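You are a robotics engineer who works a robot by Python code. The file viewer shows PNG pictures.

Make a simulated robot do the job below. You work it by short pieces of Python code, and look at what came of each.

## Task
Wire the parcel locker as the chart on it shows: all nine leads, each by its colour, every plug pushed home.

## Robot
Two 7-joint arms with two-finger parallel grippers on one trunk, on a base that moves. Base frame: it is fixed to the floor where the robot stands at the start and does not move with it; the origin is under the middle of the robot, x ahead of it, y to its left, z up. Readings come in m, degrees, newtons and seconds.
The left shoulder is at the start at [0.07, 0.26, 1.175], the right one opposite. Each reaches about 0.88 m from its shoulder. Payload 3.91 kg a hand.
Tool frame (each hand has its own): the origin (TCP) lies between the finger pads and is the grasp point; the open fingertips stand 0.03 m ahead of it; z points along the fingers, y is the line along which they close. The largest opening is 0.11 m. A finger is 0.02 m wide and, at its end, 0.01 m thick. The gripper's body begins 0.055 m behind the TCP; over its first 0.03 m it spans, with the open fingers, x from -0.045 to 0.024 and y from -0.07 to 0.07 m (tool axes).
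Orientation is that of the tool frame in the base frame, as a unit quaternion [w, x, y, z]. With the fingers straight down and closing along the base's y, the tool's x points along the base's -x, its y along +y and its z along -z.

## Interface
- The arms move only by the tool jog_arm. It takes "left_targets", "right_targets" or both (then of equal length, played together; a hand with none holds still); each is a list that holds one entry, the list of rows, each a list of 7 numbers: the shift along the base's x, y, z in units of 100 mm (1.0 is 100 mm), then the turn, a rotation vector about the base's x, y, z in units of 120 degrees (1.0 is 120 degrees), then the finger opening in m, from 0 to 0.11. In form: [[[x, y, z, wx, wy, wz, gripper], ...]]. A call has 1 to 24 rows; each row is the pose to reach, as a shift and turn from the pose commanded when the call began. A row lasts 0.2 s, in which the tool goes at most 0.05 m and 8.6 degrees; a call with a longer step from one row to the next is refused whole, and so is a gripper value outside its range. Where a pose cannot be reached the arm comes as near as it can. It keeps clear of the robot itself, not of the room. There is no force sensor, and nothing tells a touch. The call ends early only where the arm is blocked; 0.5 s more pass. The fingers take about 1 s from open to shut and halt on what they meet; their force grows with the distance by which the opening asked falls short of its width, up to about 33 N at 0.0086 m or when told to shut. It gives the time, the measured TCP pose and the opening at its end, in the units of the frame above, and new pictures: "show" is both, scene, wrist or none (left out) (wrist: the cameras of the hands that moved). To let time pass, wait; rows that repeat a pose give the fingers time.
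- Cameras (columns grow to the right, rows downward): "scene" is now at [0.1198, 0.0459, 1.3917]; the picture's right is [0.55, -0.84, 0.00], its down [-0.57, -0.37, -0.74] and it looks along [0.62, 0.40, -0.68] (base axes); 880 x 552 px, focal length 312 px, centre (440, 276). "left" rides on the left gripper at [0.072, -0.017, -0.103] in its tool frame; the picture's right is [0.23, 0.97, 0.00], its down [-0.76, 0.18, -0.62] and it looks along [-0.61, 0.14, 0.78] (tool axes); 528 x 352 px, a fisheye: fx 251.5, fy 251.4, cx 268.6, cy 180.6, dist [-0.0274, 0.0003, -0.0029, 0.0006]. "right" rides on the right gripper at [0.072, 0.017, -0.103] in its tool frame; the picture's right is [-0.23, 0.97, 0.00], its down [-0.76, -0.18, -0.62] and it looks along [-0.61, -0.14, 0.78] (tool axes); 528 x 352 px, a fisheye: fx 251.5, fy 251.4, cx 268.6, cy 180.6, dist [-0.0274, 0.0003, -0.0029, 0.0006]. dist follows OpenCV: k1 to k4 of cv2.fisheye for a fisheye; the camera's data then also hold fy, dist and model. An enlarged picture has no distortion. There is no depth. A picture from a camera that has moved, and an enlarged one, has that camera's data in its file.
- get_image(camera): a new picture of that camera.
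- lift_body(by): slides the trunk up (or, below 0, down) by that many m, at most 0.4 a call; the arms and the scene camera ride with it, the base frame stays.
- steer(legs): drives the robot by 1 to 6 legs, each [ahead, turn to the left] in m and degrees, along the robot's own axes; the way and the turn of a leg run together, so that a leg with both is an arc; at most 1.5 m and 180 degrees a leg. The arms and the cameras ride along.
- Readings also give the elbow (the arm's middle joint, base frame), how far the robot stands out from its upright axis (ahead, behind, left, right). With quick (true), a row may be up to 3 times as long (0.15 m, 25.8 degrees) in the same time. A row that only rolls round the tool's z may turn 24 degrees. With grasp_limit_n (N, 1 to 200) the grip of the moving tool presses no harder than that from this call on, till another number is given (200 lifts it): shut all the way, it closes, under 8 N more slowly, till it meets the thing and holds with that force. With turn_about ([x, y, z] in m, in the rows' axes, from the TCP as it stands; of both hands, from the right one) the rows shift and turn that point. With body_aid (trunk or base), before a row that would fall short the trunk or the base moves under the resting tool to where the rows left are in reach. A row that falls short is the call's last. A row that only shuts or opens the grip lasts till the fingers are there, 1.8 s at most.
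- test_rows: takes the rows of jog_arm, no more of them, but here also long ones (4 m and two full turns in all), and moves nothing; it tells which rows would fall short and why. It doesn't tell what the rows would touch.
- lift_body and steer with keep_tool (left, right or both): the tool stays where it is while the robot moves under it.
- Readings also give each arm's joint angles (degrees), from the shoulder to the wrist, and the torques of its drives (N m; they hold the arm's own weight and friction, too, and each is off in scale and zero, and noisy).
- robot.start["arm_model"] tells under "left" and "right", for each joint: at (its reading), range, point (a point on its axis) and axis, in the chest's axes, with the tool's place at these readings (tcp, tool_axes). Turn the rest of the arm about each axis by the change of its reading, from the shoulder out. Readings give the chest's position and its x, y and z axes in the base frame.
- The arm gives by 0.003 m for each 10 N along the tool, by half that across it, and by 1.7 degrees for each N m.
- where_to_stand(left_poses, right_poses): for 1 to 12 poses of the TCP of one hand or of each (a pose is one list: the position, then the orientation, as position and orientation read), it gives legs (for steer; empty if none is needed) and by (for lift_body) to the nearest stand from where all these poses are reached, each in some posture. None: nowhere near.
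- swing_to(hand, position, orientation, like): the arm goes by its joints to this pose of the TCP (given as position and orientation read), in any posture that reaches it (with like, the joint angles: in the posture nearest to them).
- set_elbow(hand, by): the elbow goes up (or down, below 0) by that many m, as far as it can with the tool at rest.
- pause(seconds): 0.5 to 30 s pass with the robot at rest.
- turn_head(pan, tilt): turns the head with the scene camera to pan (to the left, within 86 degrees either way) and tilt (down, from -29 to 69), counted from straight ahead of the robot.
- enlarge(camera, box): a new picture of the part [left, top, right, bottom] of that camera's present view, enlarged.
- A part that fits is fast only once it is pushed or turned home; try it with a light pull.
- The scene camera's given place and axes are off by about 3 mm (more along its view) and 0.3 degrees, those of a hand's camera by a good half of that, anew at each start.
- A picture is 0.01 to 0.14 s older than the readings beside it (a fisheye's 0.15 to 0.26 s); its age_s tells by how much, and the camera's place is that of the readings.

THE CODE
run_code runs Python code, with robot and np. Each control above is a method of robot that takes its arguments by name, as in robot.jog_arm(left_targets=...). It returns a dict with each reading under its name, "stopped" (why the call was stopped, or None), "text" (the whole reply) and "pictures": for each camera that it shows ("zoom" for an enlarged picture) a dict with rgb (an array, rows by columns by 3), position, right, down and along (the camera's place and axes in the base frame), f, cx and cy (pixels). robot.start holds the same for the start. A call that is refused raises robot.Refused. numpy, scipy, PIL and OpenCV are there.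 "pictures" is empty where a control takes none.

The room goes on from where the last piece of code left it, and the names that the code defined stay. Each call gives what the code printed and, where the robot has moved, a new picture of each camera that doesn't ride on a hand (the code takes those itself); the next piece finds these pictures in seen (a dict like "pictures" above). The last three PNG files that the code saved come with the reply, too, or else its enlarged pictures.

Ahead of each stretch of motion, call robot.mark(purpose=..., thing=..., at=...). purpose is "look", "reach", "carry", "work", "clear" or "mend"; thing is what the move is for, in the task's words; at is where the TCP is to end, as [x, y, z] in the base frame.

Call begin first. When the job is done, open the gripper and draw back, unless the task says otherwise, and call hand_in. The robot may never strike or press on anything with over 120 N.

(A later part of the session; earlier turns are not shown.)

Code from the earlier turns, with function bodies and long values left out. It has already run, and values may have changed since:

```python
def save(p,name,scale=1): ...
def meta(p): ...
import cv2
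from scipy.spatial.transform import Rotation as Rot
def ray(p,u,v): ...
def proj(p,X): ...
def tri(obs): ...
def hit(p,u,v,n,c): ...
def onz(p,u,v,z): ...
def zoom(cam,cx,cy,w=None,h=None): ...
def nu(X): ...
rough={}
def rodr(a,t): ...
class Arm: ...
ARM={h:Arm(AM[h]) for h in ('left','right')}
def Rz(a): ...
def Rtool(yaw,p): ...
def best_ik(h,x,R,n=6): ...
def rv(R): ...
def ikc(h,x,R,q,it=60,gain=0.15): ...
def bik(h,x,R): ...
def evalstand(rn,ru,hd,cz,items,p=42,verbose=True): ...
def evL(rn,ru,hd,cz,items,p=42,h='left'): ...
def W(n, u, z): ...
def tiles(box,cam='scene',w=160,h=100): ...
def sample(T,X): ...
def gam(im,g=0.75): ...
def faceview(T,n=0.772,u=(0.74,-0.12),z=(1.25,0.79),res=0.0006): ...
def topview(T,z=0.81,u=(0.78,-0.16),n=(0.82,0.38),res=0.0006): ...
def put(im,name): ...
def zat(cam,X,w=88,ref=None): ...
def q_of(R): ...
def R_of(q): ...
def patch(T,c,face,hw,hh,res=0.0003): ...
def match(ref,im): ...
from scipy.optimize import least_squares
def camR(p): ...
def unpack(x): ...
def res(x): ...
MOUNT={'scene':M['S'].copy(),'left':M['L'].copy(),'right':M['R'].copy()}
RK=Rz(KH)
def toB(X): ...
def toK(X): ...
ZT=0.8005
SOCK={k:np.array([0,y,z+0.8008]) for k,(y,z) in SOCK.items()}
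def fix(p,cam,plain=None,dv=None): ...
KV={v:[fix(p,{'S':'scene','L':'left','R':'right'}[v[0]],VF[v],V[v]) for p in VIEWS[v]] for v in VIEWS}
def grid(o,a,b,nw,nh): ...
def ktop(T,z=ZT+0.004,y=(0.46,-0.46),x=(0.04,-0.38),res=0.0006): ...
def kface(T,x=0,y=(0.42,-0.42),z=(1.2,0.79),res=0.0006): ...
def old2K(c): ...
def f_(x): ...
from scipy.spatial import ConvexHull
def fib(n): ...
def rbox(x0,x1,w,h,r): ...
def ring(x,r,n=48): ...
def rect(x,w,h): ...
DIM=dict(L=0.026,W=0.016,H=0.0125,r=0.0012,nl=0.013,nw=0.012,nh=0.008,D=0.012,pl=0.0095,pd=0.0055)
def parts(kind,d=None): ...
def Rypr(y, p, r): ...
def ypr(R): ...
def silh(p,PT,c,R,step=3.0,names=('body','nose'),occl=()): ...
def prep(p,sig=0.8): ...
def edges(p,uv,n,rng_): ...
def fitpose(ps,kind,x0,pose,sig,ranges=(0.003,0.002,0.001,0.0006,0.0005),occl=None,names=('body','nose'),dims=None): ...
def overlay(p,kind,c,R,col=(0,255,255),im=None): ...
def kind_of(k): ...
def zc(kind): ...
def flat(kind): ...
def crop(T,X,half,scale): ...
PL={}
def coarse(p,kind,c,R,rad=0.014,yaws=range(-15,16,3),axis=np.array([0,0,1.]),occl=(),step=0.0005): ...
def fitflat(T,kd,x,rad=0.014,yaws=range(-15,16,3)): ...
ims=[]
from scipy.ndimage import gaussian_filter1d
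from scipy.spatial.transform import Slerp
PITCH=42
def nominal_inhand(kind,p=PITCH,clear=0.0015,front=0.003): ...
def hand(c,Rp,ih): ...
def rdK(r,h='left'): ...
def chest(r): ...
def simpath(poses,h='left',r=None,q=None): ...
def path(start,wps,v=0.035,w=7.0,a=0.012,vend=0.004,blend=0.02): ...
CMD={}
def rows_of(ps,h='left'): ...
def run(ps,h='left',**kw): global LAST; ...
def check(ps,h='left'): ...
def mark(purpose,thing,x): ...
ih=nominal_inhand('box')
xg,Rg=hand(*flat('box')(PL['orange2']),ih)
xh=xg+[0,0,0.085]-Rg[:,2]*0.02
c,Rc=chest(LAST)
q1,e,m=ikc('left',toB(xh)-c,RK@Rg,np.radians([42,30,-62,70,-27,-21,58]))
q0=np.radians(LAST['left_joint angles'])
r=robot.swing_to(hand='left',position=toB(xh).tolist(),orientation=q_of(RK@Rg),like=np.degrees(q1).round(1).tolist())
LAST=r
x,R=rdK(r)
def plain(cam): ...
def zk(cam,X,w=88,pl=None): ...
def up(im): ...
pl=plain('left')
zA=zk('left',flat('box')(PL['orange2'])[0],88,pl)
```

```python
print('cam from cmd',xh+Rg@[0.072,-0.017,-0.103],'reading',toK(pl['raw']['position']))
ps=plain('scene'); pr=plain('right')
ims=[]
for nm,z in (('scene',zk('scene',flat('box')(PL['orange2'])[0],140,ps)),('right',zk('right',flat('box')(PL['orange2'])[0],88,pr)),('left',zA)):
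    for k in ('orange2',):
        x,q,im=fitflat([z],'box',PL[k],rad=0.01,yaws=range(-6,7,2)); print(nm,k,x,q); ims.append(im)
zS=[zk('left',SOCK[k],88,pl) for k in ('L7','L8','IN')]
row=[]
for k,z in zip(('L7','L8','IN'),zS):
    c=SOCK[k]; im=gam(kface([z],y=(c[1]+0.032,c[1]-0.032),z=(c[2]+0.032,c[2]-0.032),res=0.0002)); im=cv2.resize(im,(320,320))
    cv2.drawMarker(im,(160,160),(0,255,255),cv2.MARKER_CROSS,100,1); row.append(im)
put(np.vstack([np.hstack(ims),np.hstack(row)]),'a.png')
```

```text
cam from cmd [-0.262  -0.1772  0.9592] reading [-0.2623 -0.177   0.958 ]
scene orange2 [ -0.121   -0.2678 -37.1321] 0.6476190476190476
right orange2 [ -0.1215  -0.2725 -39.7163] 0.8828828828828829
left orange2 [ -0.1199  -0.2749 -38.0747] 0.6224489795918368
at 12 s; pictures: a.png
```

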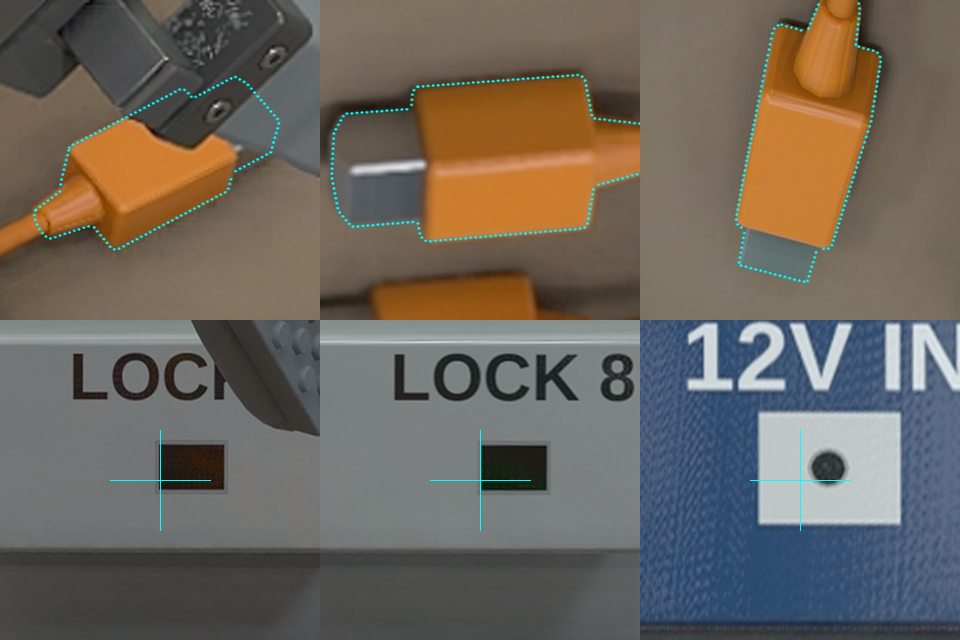

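```python
def moved(p,dv,o=None):
    """camera shifted by dv[:3] and turned by dv[3:] (locker axes)"""
    q=dict(p); D=Rot.from_rotvec(dv[3:]).as_matrix(); q['position']=p['position']+dv[:3]
    for a in ('right','down','along'): q[a]=D@p[a]
    return q
RES=0.0001
def templ(k):
    n=4; hw,hh=(95,75) if k[0] in 'LC' else (62,62)
    y,x=np.mgrid[-hh*n-n//2:hh*n+n//2,-hw*n-n//2:hw*n+n//2]; x=(x+.5)/n*0.1; y=(y+.5)/n*0.1
    if k[0] in 'LC': t=np.where((abs(x)<6.5)&(abs(y)<4.5),0.1,np.where((abs(x)<7.2)&(abs(y)<5.2),0.75,1.0))
    else: t=np.where(np.hypot(x,y)<3.2,0.1,np.where(np.hypot(x,y)<3.9,0.75,1.0))
    return cv2.GaussianBlur(cv2.resize(t.astype(np.float32),(2*hw+1,2*hh+1),interpolation=cv2.INTER_AREA),(0,0),1.5)
TPL={k:templ(k) for k in SOCK}
def findsock(z,k,rad=0.012):
    t=TPL[k]; m=int(rad/RES); hw=t.shape[1]//2+m; hh=t.shape[0]//2+m; c=SOCK[k]
    im=sample([z],grid([0,c[1]+hw*RES,c[2]+hh*RES],[0,-RES,0],[0,0,-RES],2*hw+1,2*hh+1))
    dx,dy,mx=match(t,im.astype(np.float32).mean(2))
    return c+np.array([0,-dx,-dy])*RES,mx,im
def locate(pl,keys,cam='left',dv0=None,prior=(0.006,0.4),minq=0.9,zs=None,verbose=True):
    dv0=np.zeros(6) if dv0 is None else dv0; obs=[]; zs={} if zs is None else zs
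    for k in keys:
        if k not in zs:
            u,v=proj(moved(pl,dv0),SOCK[k])
            if not(8<u<520 and 4<v<260): continue
            zs[k]=zk(cam,SOCK[k]-dv0[:3],88,pl)
        z=moved(zs[k],dv0); X,mx,im=findsock(z,k)
        if mx>minq:
            d=X-z['position']; d=Rot.from_rotvec(-dv0[3:]).apply(d); obs.append((k,d/np.linalg.norm(d),mx))
        elif verbose: print('  skip',k,round(mx,2))
    def f(dv):
        D=Rot.from_rotvec(dv[3:]).as_matrix(); o=pl['position']+dv[:3]; r=[]
        for k,d,_ in obs:
            d=D@d; X=o-d*o[0]/d[0]; s=np.linalg.norm(X-o)*0.0005+0.00008
            r+=list(np.cross(SOCK[k]-o,d)/s)
        return np.r_[r,(dv[:3]-dv0[:3])/prior[0],(dv[3:]-dv0[3:])/np.radians(prior[1])]
    so=least_squares(f,dv0,x_scale=0.001); dv=so.x; sd=np.sqrt(np.diag(np.linalg.inv(so.jac.T@so.jac)))
    if verbose:
        D=Rot.from_rotvec(dv[3:]).as_matrix(); o=pl['position']+dv[:3]
        print('  loc mm',(dv[:3]*1000).round(2),'deg',np.degrees(dv[3:]).round(2),'sd',(sd[:3]*1000).round(2),np.degrees(sd[3:]).round(2))
        print('  res',{k:(((o-(D@d)*o[0]/(D@d)[0])-SOCK[k])[1:]*1000).round(2).tolist() for k,d,_ in obs})
    return dv,zs,obs
dv,zs,obs=locate(pl,['L7','L8','IN'])
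zA2=moved(zA,dv)
x,q,im=fitflat([zA2],'box',PL['orange2'],rad=0.01,yaws=range(-6,7,2)); print(x,q,PL['orange2'])
x1,q,im1=fitflat([zA2],'box',PL['orange1'],rad=0.01,yaws=range(-6,7,2)); print(x1,q,PL['orange1'])
def dims_(x): 
    d=dict(DIM); d.update(L=x[3],W=x[4],H=x[5],r=x[6]); return d
put(np.hstack([im,im1]),'a.png')
```

```text
loc mm [ 0.83  5.44 -1.93] deg [0.08 0.17 0.11] sd [0.46 1.06 1.63] [0.07 0.35 0.2 ]
  res {'L7': [-0.07, 0.13], 'L8': [0.0, -0.1], 'IN': [0.06, -0.04]}
[ -0.1214  -0.2674 -37.3178] 0.51010101010101 [ -0.1221  -0.2686 -38.9818]
[ -0.0912  -0.2382 -37.5362] 0.46808510638297873 [ -0.0916  -0.2392 -39.892 ]
at 12 s; pictures: a.png
```

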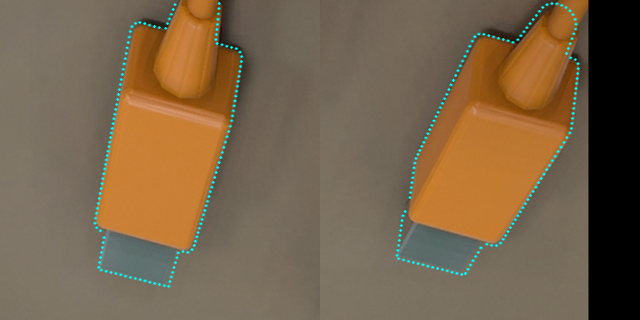

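```python
CT_nom=np.array([0.072,-0.017,-0.103])
x_,R_=rdK(LAST); RCT_raw=R_.T@RK.T@camR(pl['raw']); print(RCT_raw)
m=MOUNT['left']; RCT=Rot.from_matrix(RCT_raw).as_matrix()@Rot.from_rotvec(m[3:]).as_matrix(); CT=CT_nom+RCT_raw@m[:3]; print(CT)
def tool_of(p):
    R=camR(p)@RCT.T; R=Rot.from_matrix(R).as_matrix(); return p['position']-R@CT,R
def intool(z,pl):
    x,R=tool_of(pl); q=dict(z); q['position']=R.T@(z['position']-x)
    for a in ('right','down','along'): q[a]=R.T@z[a]
    return q
def fingerviews(pl,w):
    x,R=tool_of(pl); ims=[]; zs=[]
    for s in (1,-1):
        z=intool(zk('left',x+R@[0,s*w/2,0.015],88,pl),pl); zs.append(z)
        # rectified on the pad's plane: rows along tool z, columns along tool x
        im=gam(sample([z],grid([0.025,s*w/2,-0.010],[-0.0001,0,0],[0,0,0.0001],500,500)),0.6)
        cv2.rectangle(im,(150,0),(350,400),(0,255,255),1); ims.append(im)
    return zs,np.hstack(ims)
FZ110,im=fingerviews(pl,0.1102); put(im,'a.png')
```

```text
[[ 0.2285 -0.7617 -0.6062]
 [ 0.9735  0.1773  0.1441]
 [-0.0022 -0.6232  0.7821]]
[ 0.0705 -0.0164 -0.1019]
at 12 s; pictures: a.png
```

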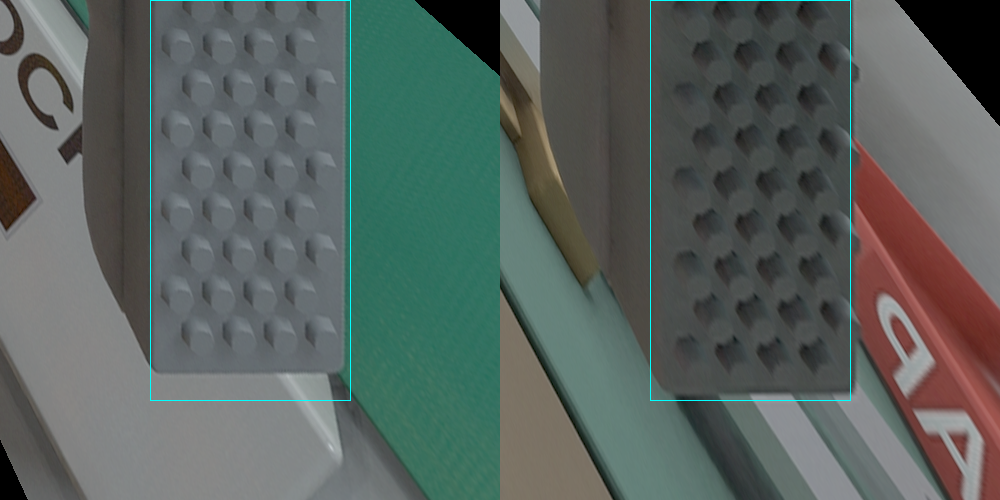

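```python
CT=np.array([0.0716,-0.017,-0.1015])
def tocmd(x,R,true,h='left'):
    """command pose that brings the tool from its true pose to x,R"""
    xc,Rc,_=CMD[h]; return xc+(x-true[0]),R@true[1].T@Rc
TRUE=tool_of(moved(pl,dv)); print('true-cmd',(TRUE[0]-CMD['left'][0])*1000,np.degrees(rv(TRUE[1]@CMD['left'][1].T)))
PL['orange2']=np.array([-0.1216,-0.2677,-38.0])
xg,Rg=hand(*flat('box')(PL['orange2']),ih)
xp,Rp=tocmd(xg+[0,0,0.012]-Rg[:,2]*0.018,Rg,TRUE)
ps=path(CMD['left'],[(xp,Rp,0.030)]); check(ps)
r=run(ps)
pl=plain('left'); put(cv2.resize(up(gam(pl['rgb'])),None,fx=2,fy=2,interpolation=cv2.INTER_CUBIC),'a.png')
dv,zs,obs=locate(pl,['L7','L8','IN','OUT'],dv0=np.r_[dv[:3],0,0,0])
TRUE=tool_of(moved(pl,dv)); print('true-cmd',(TRUE[0]-CMD['left'][0])*1000,np.degrees(rv(TRUE[1]@CMD['left'][1].T)))
zB=moved(zk('left',flat('box')(PL['orange2'])[0]-dv[:3]+Rz(-38)@[-0.012,0,0.004],88,pl),dv)
put(cv2.resize(up(overlay(zB,'box',*flat('box')(PL['orange2']))),None,fx=1.7,fy=1.7),'b.png')
```

```text
true-cmd [ 1.0469  5.5137 -2.5898] [-0.1534  0.3521 -0.1039]
rows 7 max err 0.0 min margin 47 end q [ 39.  32. -62.  87. -27. -37.  66.]
every row is in reach
t=13.5 rows=7 off=[ 0.2 -0.1  0.7] rot=[-0.04  0.11  0.03] w=0.0298 q=[43.5, 33.3, -70.2, 87.2, -24.8, -35.6, 71.8] cz=1.3295
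  loc mm [ 1.79 -0.6  -0.52] deg [-0.05 -0.03 -0.11] sd [1.24 1.71 1.76] [0.13 0.38 0.37]
  res {'L7': [0.01, 0.0], 'L8': [-0.0, -0.0]}
true-cmd [1.7869 1.0405 0.4792] [-0.1463  0.1367 -0.2149]
at 13 s; pictures: scene, a.png, b.png
```

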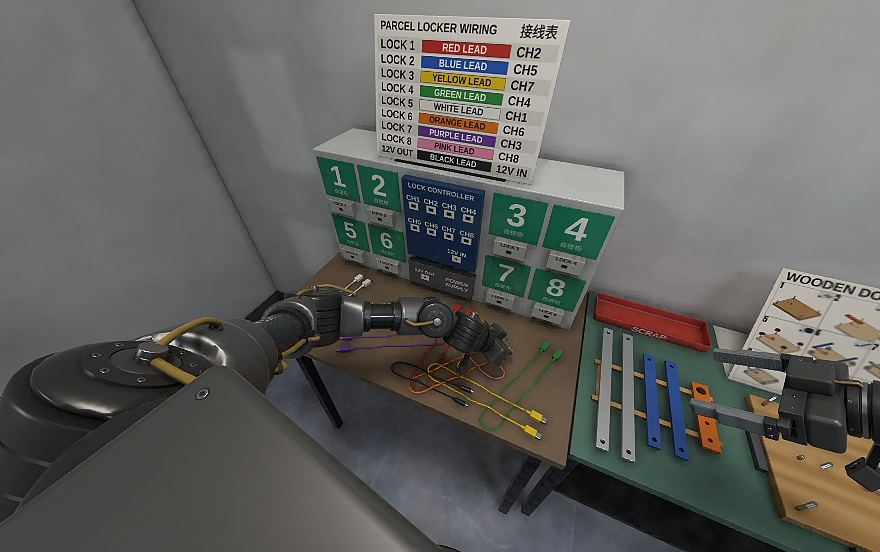

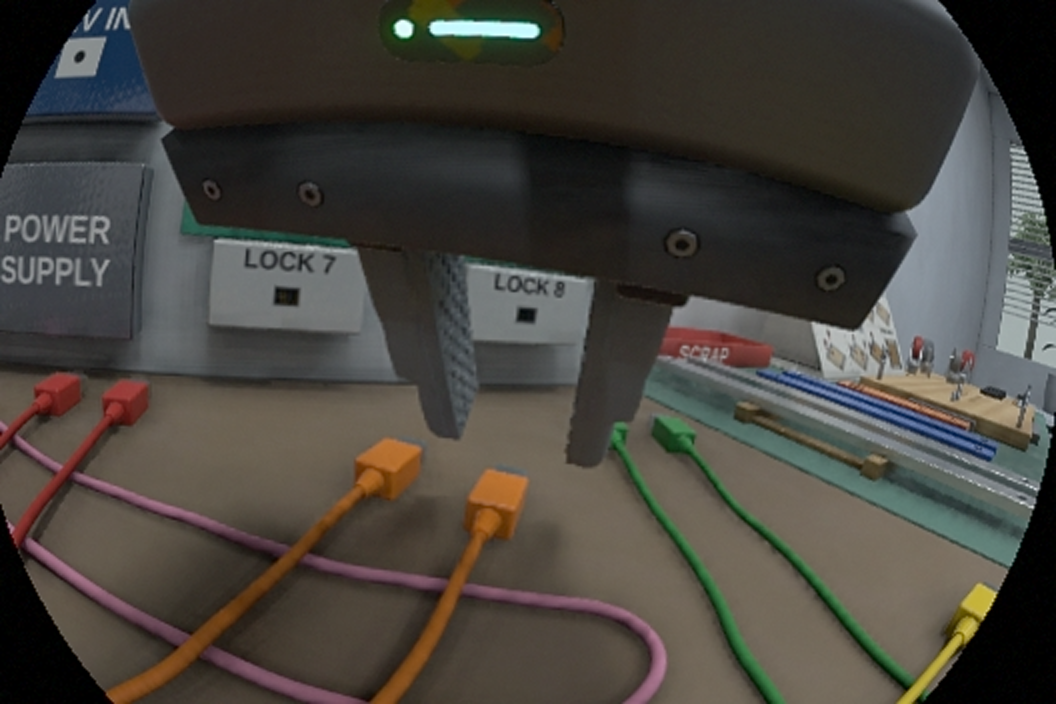

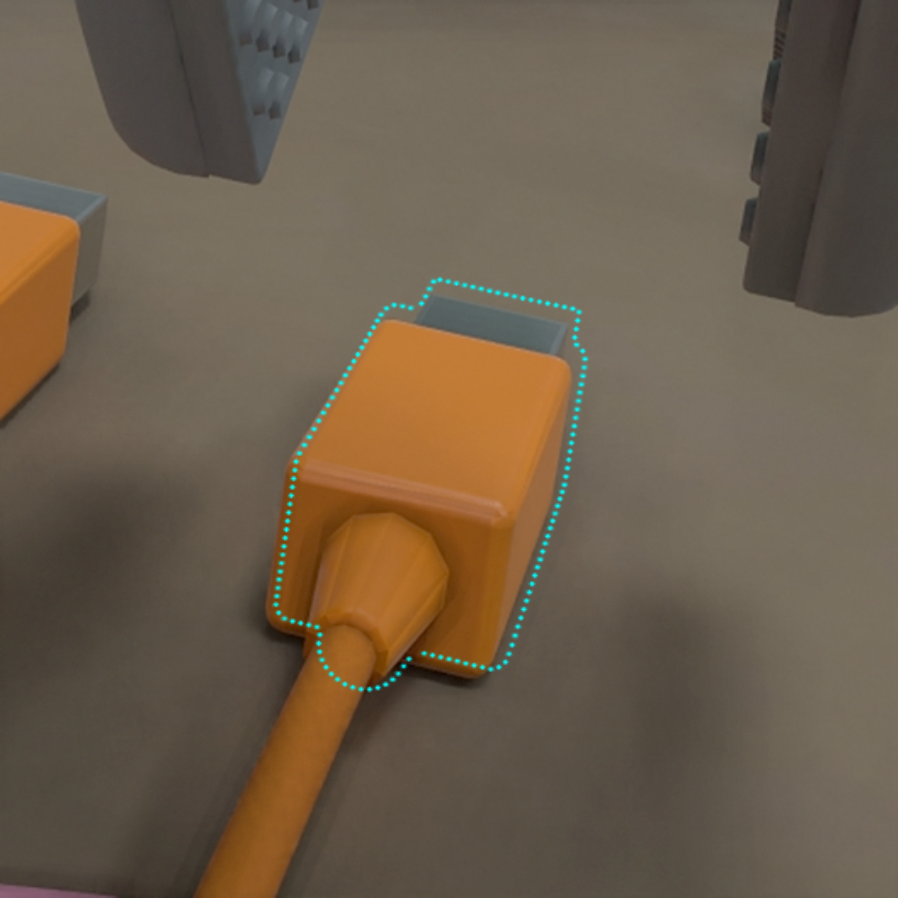

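```python
def fitdims(cases,d0,iters=5):
    d=dict(d0); xs=[np.array(c[1],float) for c in cases]
    for it in range(iters):
        PT=parts('box',d); D=[]
        for (p,_),x in zip(cases,xs):
            c=np.array([x[0],x[1],ZT+d['H']/2]); R=Rz(x[2]); sc=p['f']/np.linalg.norm(c-p['position'])
            pts,n,lab=silh(p,PT,c,R,step=max(2,sc*0.0006)); uv=proj(p,c+pts@R.T)
            s,w=edges(p,uv,n,max(2,np.round(sc*(0.002 if it<2 else 0.0006)))); D.append((p,pts,n,uv+s[:,None]*n,w,np.array(lab)=='body',sc))
        def f(v):
            r=[]
            for i,(p,pts,n,t,w,b,sc) in enumerate(D):
                x=v[6+3*i:9+3*i]; q=pts.copy()
                q[b,0]-=(q[b,0]<-0.013)*v[0]; q[b,1]+=np.sign(q[b,1])*v[1]/2; q[b,2]+=np.sign(q[b,2])*v[2]/2
                nb=~b; q[nb,0]+=(q[nb,0]/d['nl']).clip(0,1)*v[3]; q[nb,1]+=np.sign(q[nb,1])*v[4]/2; q[nb,2]+=np.sign(q[nb,2])*v[5]/2
                r.append(((proj(p,np.array([x[0],x[1],ZT+(d['H']+v[2])/2])+q@Rz(x[2]).T)-t)*n).sum(1)*w)
            return np.r_[np.concatenate(r),v[:6]/0.001]
        so=least_squares(f,np.r_[np.zeros(6),np.concatenate(xs)],loss='cauchy',f_scale=2 if it<2 else 0.6,x_scale=np.r_[[.001]*6,[.001,.001,1]*len(xs)])
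        for j,k in enumerate(('L','W','H','nl','nw','nh')): d[k]+=so.x[j]
        xs=[so.x[6+3*i:9+3*i] for i in range(len(xs))]
    return d,xs
d,xs=fitdims([(zA2,[-0.1214,-0.2674,-37.5]),(zA2,[-0.0912,-0.2382,-38])],DIM); print({k:round(v*1000,2) for k,v in d.items()},xs)
d,xs=fitdims([(zB,[-0.1224,-0.2664,-38])],DIM); print({k:round(v*1000,2) for k,v in d.items()},xs)
cs=[(crop(KV['S0'],flat('box')(PL[k])[0],110,1),PL[k]) for k in ('yellow1','yellow2','green1','green2','orange1','purple1','purple2','blue1','blue2','pink2')]
d,xs=fitdims(cs,DIM); print({k:round(v*1000,2) for k,v in d.items()})
cs=[(zA2,[-0.1214,-0.2674,-37.5]),(zA2,[-0.0912,-0.2382,-38]),(zB,[-0.1224,-0.2664,-38])]+cs
d,xs=fitdims(cs,DIM); print({k:round(v*1000,2) for k,v in d.items()},xs[:3])
```

```text
{'L': np.float64(24.93), 'W': np.float64(15.48), 'H': np.float64(12.63), 'r': 1.2, 'nl': np.float64(12.38), 'nw': np.float64(11.38), 'nh': np.float64(8.13), 'D': 12.0, 'pl': 9.5, 'pd': 5.5} [array([ -0.1221,  -0.267 , -38.2951]), array([ -0.0921,  -0.2379, -39.0051])]
{'L': np.float64(24.54), 'W': np.float64(15.37), 'H': np.float64(12.47), 'r': 1.2, 'nl': np.float64(11.09), 'nw': np.float64(10.98), 'nh': np.float64(8.83), 'D': 12.0, 'pl': 9.5, 'pd': 5.5} [array([ -0.1238,  -0.2657, -38.8697])]
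{'L': np.float64(25.45), 'W': np.float64(15.64), 'H': np.float64(12.84), 'r': 1.2, 'nl': np.float64(11.78), 'nw': np.float64(11.79), 'nh': np.float64(9.52), 'D': 12.0, 'pl': 9.5, 'pd': 5.5}
{'L': np.float64(24.91), 'W': np.float64(15.48), 'H': np.float64(12.8), 'r': 1.2, 'nl': np.float64(12.34), 'nw': np.float64(11.41), 'nh': np.float64(8.27), 'D': 12.0, 'pl': 9.5, 'pd': 5.5} [array([ -0.1222,  -0.267 , -38.2995]), array([ -0.0922,  -0.2378, -39.0373]), array([ -0.1235,  -0.2659, -38.4967])]
at 13 s; pictures: none, as the robot has not moved
```

```python
DIM.update(L=0.025,W=0.0155,H=0.0125,nl=0.012,nw=0.0115,nh=0.0083)
def free3(x): return np.array(x[:3]),Rz(x[3])
def free6(x): return np.array(x[:3]),Rypr(*x[3:6])
x,q,sd=fitpose([zB],'box',[-0.1235,-0.2659,zc('box'),-38.5],free3,[0.005,0.005,0.002,5],ranges=(0.002,0.001,0.0005,0.0004,0.0004)); print(x,q,sd)
x6,q,sd=fitpose([zB],'box',[*x,0,0],free6,[0.005,0.005,0.003,5,5,5],ranges=(0.001,0.0005,0.0004,0.0004)); print(x6,q,sd)
put(cv2.resize(up(overlay(zB,'box',*free3(x))),None,fx=1.5,fy=1.5),'b.png')
ih=nominal_inhand('box')
xg,Rg=hand(*free3(x),ih); print('move mm',(xg-TRUE[0])*1000,np.degrees(rv(Rg@TRUE[1].T)))
PG=free3(x)
```

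```text
[ -0.1221  -0.2667   0.8058 -38.8992] 0.9555555555555556 [0.0003 0.0002 0.0002 0.1641]
[ -0.1224  -0.2666   0.8059 -38.8196  -0.2775  -0.1945] 0.9555555555555556 [0.0004 0.0003 0.0003 0.203  0.2748 0.4386]
move mm [  8.5363  -1.6069 -29.4242] [-0.011   0.213  -0.7884]
at 13 s; pictures: b.png
```

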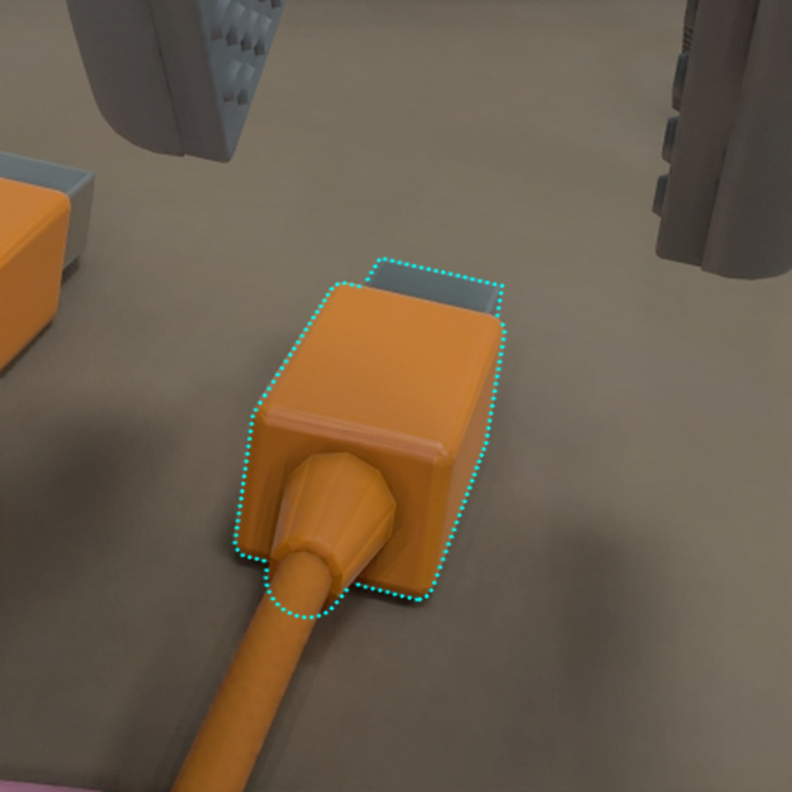

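```python
xc,Rc=tocmd(xg,Rg,TRUE)
r=run(path(CMD['left'],[(xc,Rc,0.030)],v=0.015,a=0.008,vend=0.003))
def inhand(kind,ih0,pl=None,sig=(0.004,0.004,0.004,4,4,4),w=None,ranges=(0.003,0.002,0.001,0.0005,0.0004,0.0004),z=None):
    """plug pose in the tool frame; parameters are shifts and turns along the plug's own axes"""
    pl=pl or plain('left'); xt,Rt=tool_of(pl)
    if z is None: z=intool(zk('left',xt+Rt@(ih0[0]+ih0[1]@[-0.012,0,0.003]),88,pl),pl)
    pose=lambda x:(ih0[0]+ih0[1]@x[:3],ih0[1]@Rypr(*x[3:6]))
    def occl(p):
        if w is None: return ()
        o=[]
        for s in (1,-1):
            pts=np.array([[a*0.010,s*(w/2+b),c] for a in(-1,1) for b in(0,0.012) for c in(-0.03,0.030)])
            o.append(ConvexHull(proj(p,pts)))
        return o
    x,q,sd=fitpose([z],kind,np.zeros(6),pose,sig,ranges=ranges,occl=None)
    print('  in hand: d mm',(x[:3]*1000).round(2),'ypr',x[3:].round(2),'q',round(q,2),'sd',(sd[:3]*1000).round(2),sd[3:].round(2))
    return pose(x),z,cv2.resize(up(overlay(z,kind,*pose(x))),None,fx=1.5,fy=1.5)
pl=plain('left')
ih1,z,im=inhand('box',ih,pl); put(im,'a.png')
pr=plain('right'); z=zk('right',PG[0],88,pr); put(cv2.resize(up(gam(z['rgb'])),None,fx=1.5,fy=1.5),'b.png')
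```

```text
t=14.7 rows=4 off=[-0.   0.3  1.5] rot=[-0.11 -0.16  0.27] w=0.0298 q=[42.4, 31.0, -71.2, 80.5, -21.1, -31.3, 67.6] cz=1.3295
  in hand: d mm [ 0.17 -0.25  0.86] ypr [ 0.17 -2.69 -0.07] q 0.8 sd [0.7  0.07 0.24] [0.29 0.26 0.48]
at 15 s; pictures: scene, a.png, b.png
```

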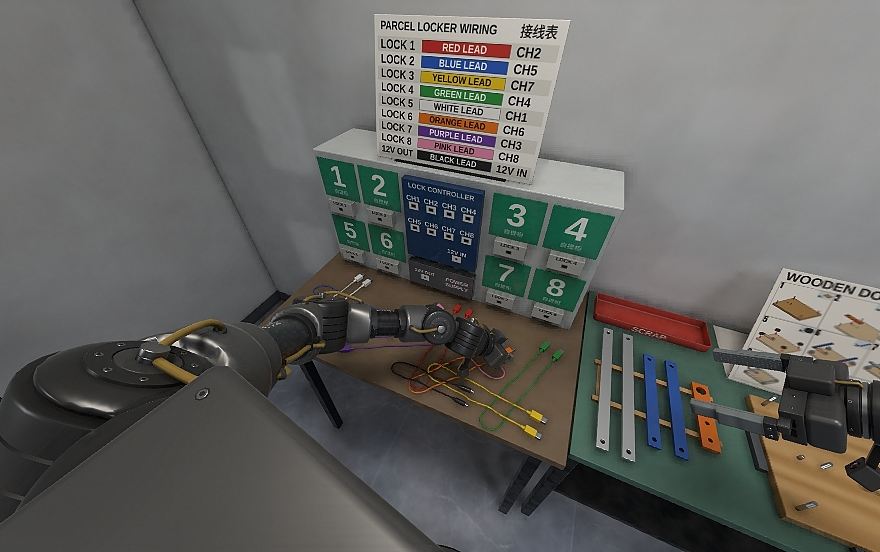

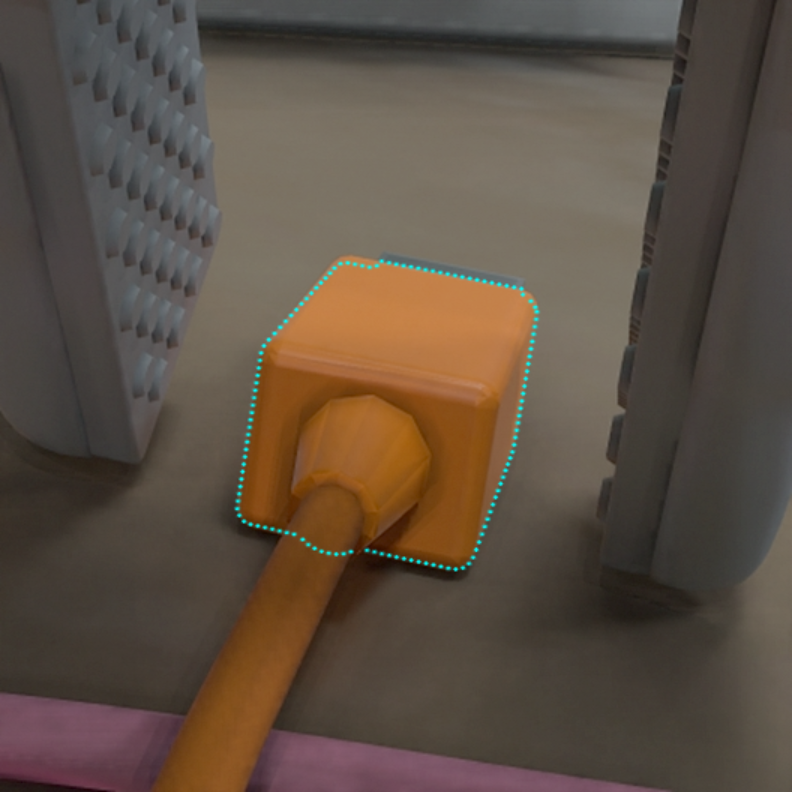

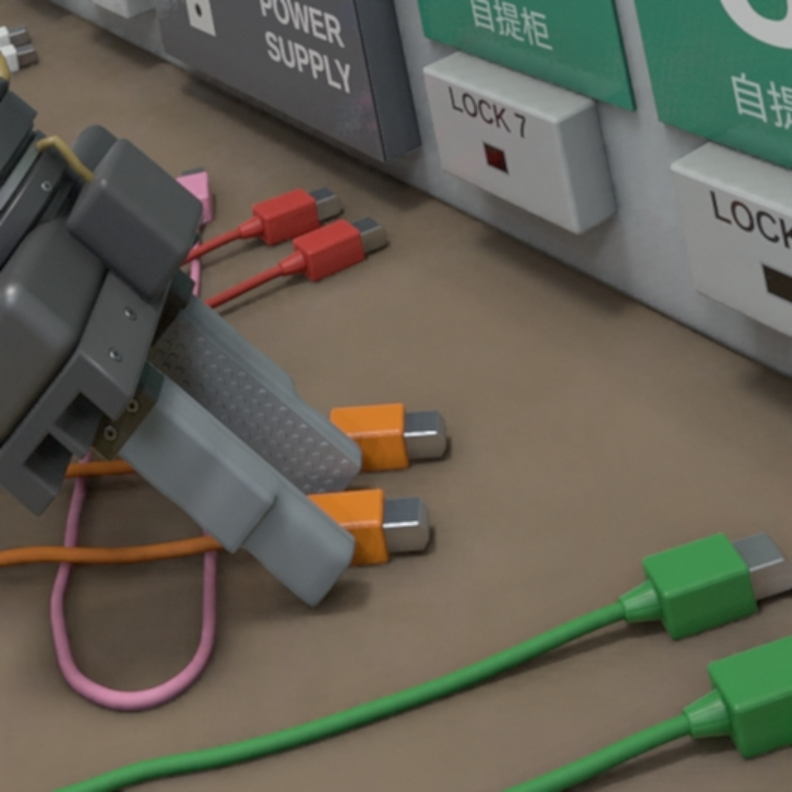

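```python
def silh(p,PT,c,R,step=3.0,names=('body','nose'),occl=()):
    H={}
    for k,v in PT.items():
        uv=proj(p,c+v@R.T); H[k]=(uv,ConvexHull(uv))
    cx=((p['position']-c)@R)[0]
    hide={'body':[j for j in H if (j=='nose' and cx>-0.03) or (j=='boot' and cx<0.01)],'nose':['body','boot'],'boot':['body','nose'] if cx>-0.06 else []}
    out=[];nor=[];lab=[]
    for k in names:
        uv,h=H[k]; vs=h.vertices; v=PT[k]; acc=0
        for a,b in zip(vs,np.roll(vs,-1)):
            d=uv[b]-uv[a]; l=np.linalg.norm(d)
            if l<1e-6: continue
            n=np.array([d[1],-d[0]])/l
            while acc<l:
                t=acc/l; q=uv[a]+t*d; acc+=step
                if any((H[j][1].equations@np.r_[q,1]).max()<1.5 for j in hide[k]): continue
                if any((o.equations@np.r_[q,1]).max()<2 for o in occl): continue
                out.append(v[a]+t*(v[b]-v[a])); nor.append(n); lab.append(k)
            acc-=l
    return np.array(out),np.array(nor),lab
def inhand(kind,ih0,pl=None,sig=(0.004,0.004,0.004,4,4,4),z=None,starts=((0,0,0),(0.0015,0,0),(-0.0015,0,0),(0.001,3,0),(-0.001,-3,0)),verbose=True):
    if z is None:
        pl=pl or plain('left'); xt,Rt=tool_of(pl)
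        z=intool(zk('left',xt+Rt@(ih0[0]+ih0[1]@[-0.012,0,0.003]),88,pl),pl)
    res_=[]
    for dz,dp,dy in starts:
        x0=np.array([0,dy,dz,0,dp,0])
        pose=lambda x:(ih0[0]+ih0[1]@(x[:3]+x0[:3]*0),ih0[1]@Rypr(*x[3:6]))
        x,q,sd=fitpose([z],kind,x0,pose,sig,ranges=(0.002,0.001,0.0005,0.0004,0.0003,0.0003)); res_.append((q,x,sd))
    res_.sort(key=lambda a:-a[0]); q,x,sd=res_[0]
    x,q,sd=fitpose([z],kind,x,pose,sig,ranges=(0.0003,0.0003))
    if verbose: print('  in hand: d mm',(x[:3]*1000).round(2),'ypr',x[3:].round(2),'q',round(q,2),'sd',(sd[:3]*1000).round(2),sd[3:].round(2),'others',[round(a[0],2) for a in res_])
    return pose(x),z,cv2.resize(up(overlay(z,kind,*pose(x))),None,fx=1.5,fy=1.5)
ih1,z,im=inhand('box',ih,pl); put(im,'a.png')
print(LAST['left_joint torques'])
```

```text
in hand: d mm [-0.7  -0.3   1.21] ypr [ 0.46 -2.93  0.22] q 0.69 sd [0.72 0.07 0.24] [0.3  0.27 0.48] others [0.7, 0.69, 0.69, 0.69, 0.69]
[21.22, 2.53, 4.98, 5.85, 0.99, 0.25, -0.1]
at 15 s; pictures: a.png
```

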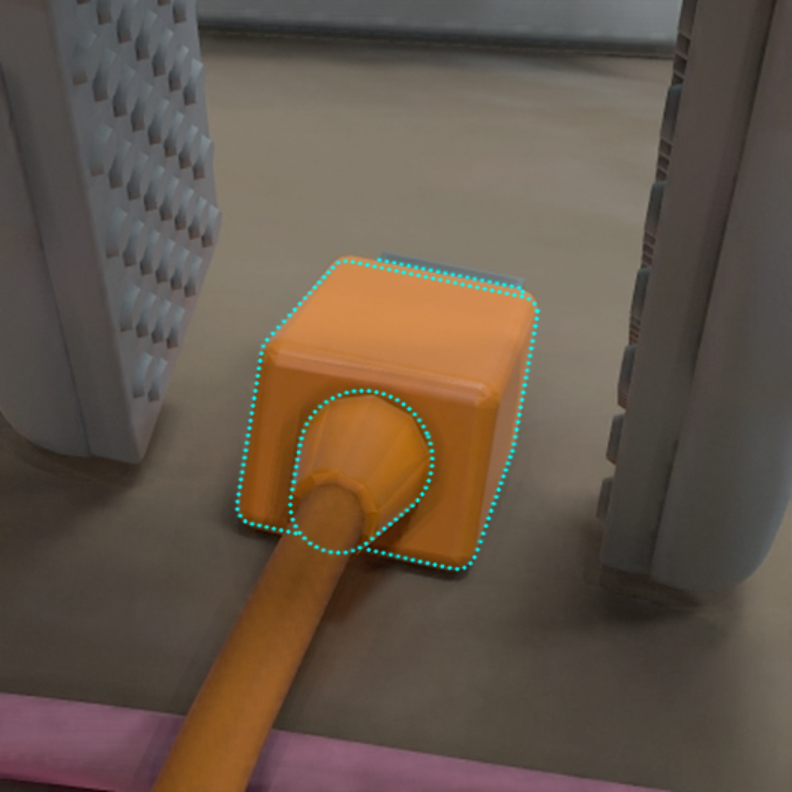

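```python
def inhand(kind,ih0,pl=None,sig=(0.004,0.004,0.004,4,4,4),z=None,starts=((0,0),(0.0015,0),(-0.0015,0),(0.001,3),(-0.001,-3)),verbose=True):
    if z is None:
        pl=pl or plain('left'); xt,Rt=tool_of(pl)
        z=intool(zk('left',xt+Rt@(ih0[0]+ih0[1]@[-0.012,0,0.003]),88,pl),pl)
    res_=[]; pose=lambda x:(ih0[0]+ih0[1]@x[:3],ih0[1]@Rypr(*x[3:6]))
    for dz,dp in starts:
        x,q,sd=fitpose([z],kind,[0,0,dz,0,dp,0],pose,sig,ranges=(0.002,0.001,0.0005,0.0004,0.0003),names=('body',)); res_.append((q,x,sd))
    res_.sort(key=lambda a:-a[0]); q,x,sd=res_[0]
    x,q,sd=fitpose([z],kind,x,pose,sig,ranges=(0.0002,0.0002))
    if verbose: print('  in hand: d mm',(x[:3]*1000).round(2),'ypr',x[3:].round(2),'q',round(q,2),'sd',(sd[:3]*1000).round(2),sd[3:].round(2),'others',[round(a[0],2) for a in res_])
    return pose(x),z,cv2.resize(up(overlay(z,kind,*pose(x))),None,fx=1.5,fy=1.5)
ih1,z,im=inhand('box',ih,pl); put(im,'a.png')
```

```text
in hand: d mm [ 0.29 -0.26  1.44] ypr [ 0.11 -1.11 -0.26] q 0.98 sd [0.55 0.06 0.17] [0.24 0.24 0.39] others [0.97, 0.97, 0.96, 0.96, 0.86]
at 15 s; pictures: a.png
```

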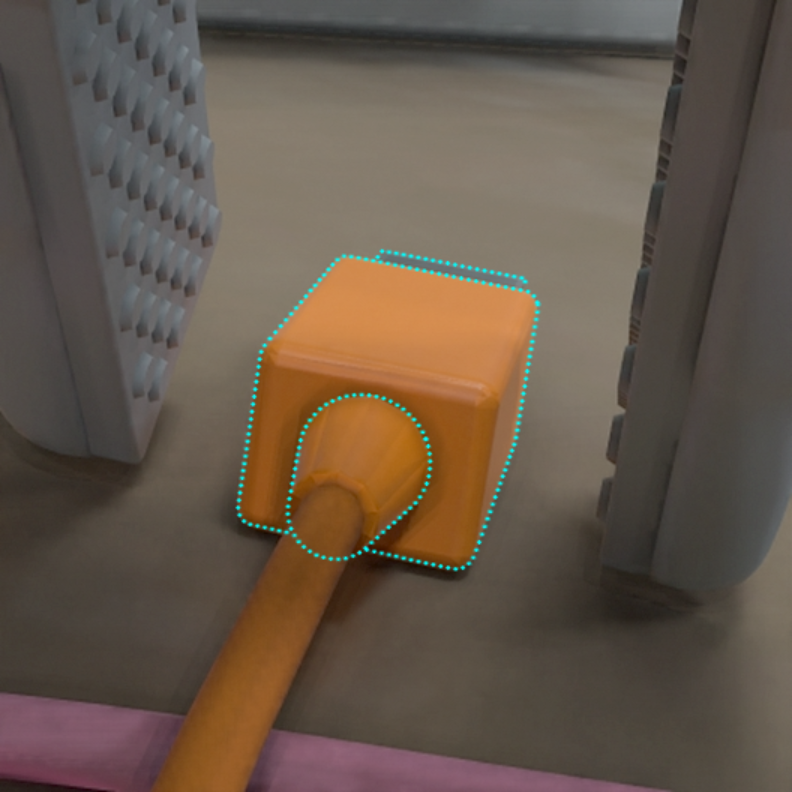

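```python
xc,Rc,_=CMD['left']
r=run([(xc,Rc,0.0)])
pl=plain('left'); ih2,z,im=inhand('box',ih,pl); put(im,'a.png')
```

```text
t=15.5 rows=1 off=[0.2 0.1 1. ] rot=[-0.11 -0.16  0.27] w=0.0149 q=[42.4, 31.0, -71.2, 80.4, -21.1, -31.2, 67.6] cz=1.3295
  in hand: d mm [0.9  1.09 1.83] ypr [ 4.02 -0.41  1.12] q 0.72 sd [0.66 0.1  0.21] [0.29 0.28 0.47] others [0.7, 0.66, 0.59, 0.57, 0.35]
at 16 s; pictures: scene, a.png
```

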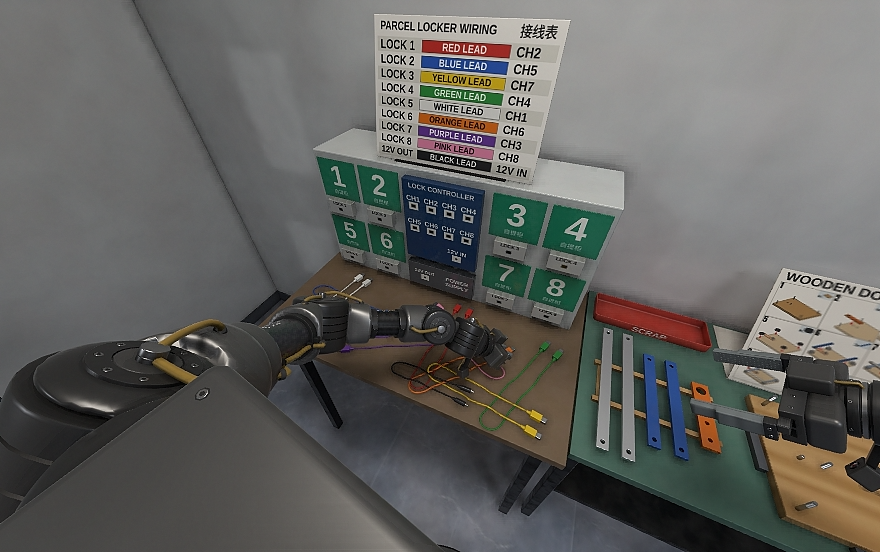

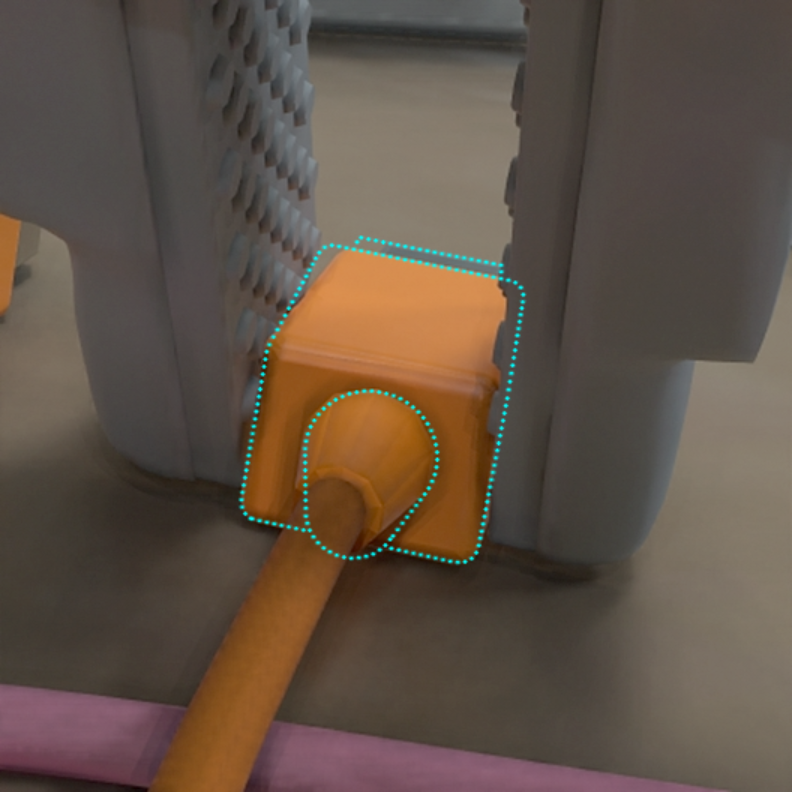

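```python
def inhand(kind,ih0,pl=None,sig=None,z=None,starts=((0,0),(0.0015,0),(-0.0015,0),(0.001,3),(-0.001,-3)),verbose=True,closed=True):
    if z is None:
        pl=pl or plain('left'); xt,Rt=tool_of(pl)
        z=intool(zk('left',xt+Rt@(ih0[0]+ih0[1]@[-0.012,0,0.003]),88,pl),pl)
    if sig is None: sig=(0.0015,0.0006,0.003,0.4,4,0.4) if closed else (0.004,0.004,0.004,4,4,4)
    w=(DIM['W'] if kind=='box' else DIM['D'])-0.0016
    oc=(lambda p:[ConvexHull(proj(p,np.array([[a*0.0102,-(w/2+b),c] for a in(-1,1) for b in(0,0.012) for c in(-0.03,0.030)])))]) if closed else None
    res_=[]; pose=lambda x:(ih0[0]+ih0[1]@x[:3],ih0[1]@Rypr(*x[3:6]))
    for dz,dp in starts:
        x,q,sd=fitpose([z],kind,[0,0,dz,0,dp,0],pose,sig,ranges=(0.002,0.001,0.0005,0.0004,0.0003),names=('body',),occl=oc); res_.append((q,x,sd))
    res_.sort(key=lambda a:-a[0]); q,x,sd=res_[0]
    x,q,sd=fitpose([z],kind,x,pose,sig,ranges=(0.0002,0.0002),occl=oc)
    if verbose: print('  in hand: d mm',(x[:3]*1000).round(2),'ypr',x[3:].round(2),'q',round(q,2),'sd',(sd[:3]*1000).round(2),sd[3:].round(2),'others',[round(a[0],2) for a in res_])
    return pose(x),z,cv2.resize(up(overlay(z,kind,*pose(x))),None,fx=1.5,fy=1.5)
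ih2,z,im=inhand('box',ih,pl); put(im,'a.png')
def standoff(k,ihx,d): return hand(SOCK[k]-[d,0,0],np.eye(3),ihx)
xs_,Rs_=standoff('L6',ih2,0.048)
x0,R0_,g0=CMD['left']
wps=[(x0+[0,0,0.05],R0_,0.0),(np.array([-0.17,-0.08,0.96]),Rtool(-22,42),0.0),(np.array([-0.13,0.15,0.94]),Rtool(-3,42),0.0),(xs_,Rs_,0.0)]
ps=path(CMD['left'],wps,blend=0.04); check(ps)
for x,R,g in ps: print(x,ypr(R@ih2[1]).round())
```

```text
in hand: d mm [ 0.01 -0.5   2.1 ] ypr [ 0.37 -0.83 -0.06] q 0.95 sd [0.85 0.18 0.26] [0.27 0.32 0.32] others [0.92, 0.92, 0.91, 0.89, 0.51]
rows 20 max err 0.0001 min margin 36 end q [ 31.  56. -42.  62. -26. -15.  73.]
every row is in reach
[-0.1477 -0.2485  0.8376] [-38.  -1.   0.]
[-0.1478 -0.2474  0.8568] [-38.  -1.   0.]
[-0.1493 -0.2363  0.8813] [-37.  -1.   0.]
[-0.1529 -0.2093  0.8982] [-34.  -1.   0.]
[-0.1569 -0.1787  0.9129] [-31.  -1.   0.]
[-0.161  -0.1481  0.9275] [-28.  -1.   0.]
[-0.165  -0.1175  0.942 ] [-25.  -1.  -0.]
[-0.1677 -0.0865  0.9543] [-22.  -1.  -0.]
[-0.1652 -0.054   0.9573] [-19.  -1.  -0.]
[-0.1597 -0.0205  0.9548] [-17.  -1.  -0.]
[-0.1538  0.013   0.9519] [-14.  -1.  -0.]
[-0.148   0.0466  0.949 ] [-11.  -1.  -0.]
[-0.1422  0.0801  0.9461] [-8. -1. -0.]
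[-0.1362  0.1135  0.943 ] [-6. -1. -0.]
[-0.1281  0.1438  0.9361] [-3. -1. -0.]
[-0.1132  0.1646  0.9177] [-2. -1. -0.]
[-0.0982  0.1784  0.898 ] [-1. -0. -0.]
[-0.0874  0.1881  0.8837] [-0. -0. -0.]
[-0.0809  0.1938  0.8752] [-0. -0. -0.]
[-0.0788  0.1957  0.8725] [ 0. -0.  0.]
at 16 s; pictures: scene, a.png
```

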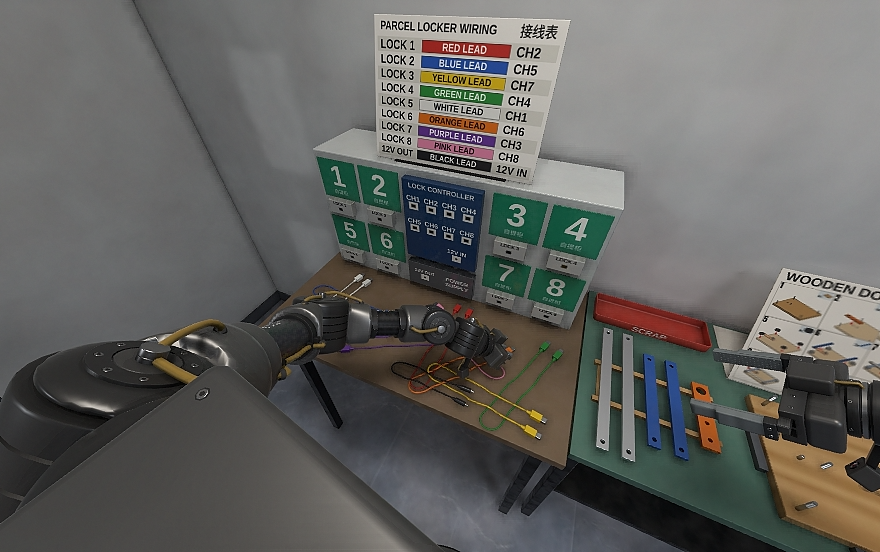

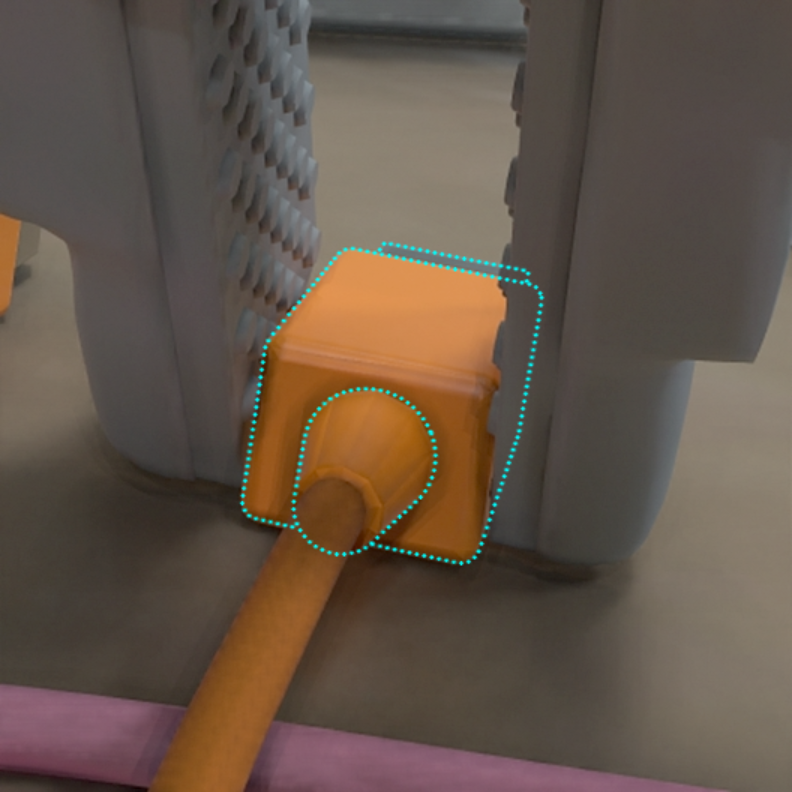

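```python
mark('carry','orange lead to LOCK 6',standoff('L6',ih2,0)[0])
r=run(ps)
def wide(pl,name): put(cv2.resize(up(gam(pl['rgb'])),None,fx=2,fy=2,interpolation=cv2.INTER_CUBIC),name)
pl=plain('left'); wide(pl,'a.png')
ih3,z,im=inhand('box',ih2,pl,starts=((0,0),)); put(im,'b.png')
dv,zs,obs=locate(pl,['L6','L5','OUT'])
TRUE=tool_of(moved(pl,dv)); print('true-cmd',(TRUE[0]-CMD['left'][0])*1000,np.degrees(rv(TRUE[1]@CMD['left'][1].T)))
def table(name='top.png',box=(255,240,600,470)):
    ps_=plain('scene'); T=[fix(p,'scene') for p in tiles(list(box))]; put(gam(ktop(T)),name); return T
TT=table()
```

```text
t=19.9 rows=20 off=[-1.2  0.2 -1.9] rot=[ 0.01 -0.37 -0.03] w=0.0149 q=[38.9, 58.8, -60.5, 62.4, -19.8, -11.7, 82.8] cz=1.3302
  in hand: d mm [-0.47 -0.13  0.12] ypr [ 0.12 -0.17 -0.15] q 0.92 sd [0.96 0.19 0.28] [0.27 0.35 0.32] others [0.85]
  skip L6 0.62
  loc mm [ 0.08  0.35 -2.25] deg [-0.17  0.04  0.04] sd [0.4  1.99 1.37] [0.09 0.39 0.37]
  res {'L5': [-0.0, 0.01], 'OUT': [-0.0, -0.01]}
true-cmd [-0.5857  1.2981 -3.4741] [-0.3557 -0.3616 -0.2155]
at 20 s; pictures: scene, a.png, b.png, top.png
```

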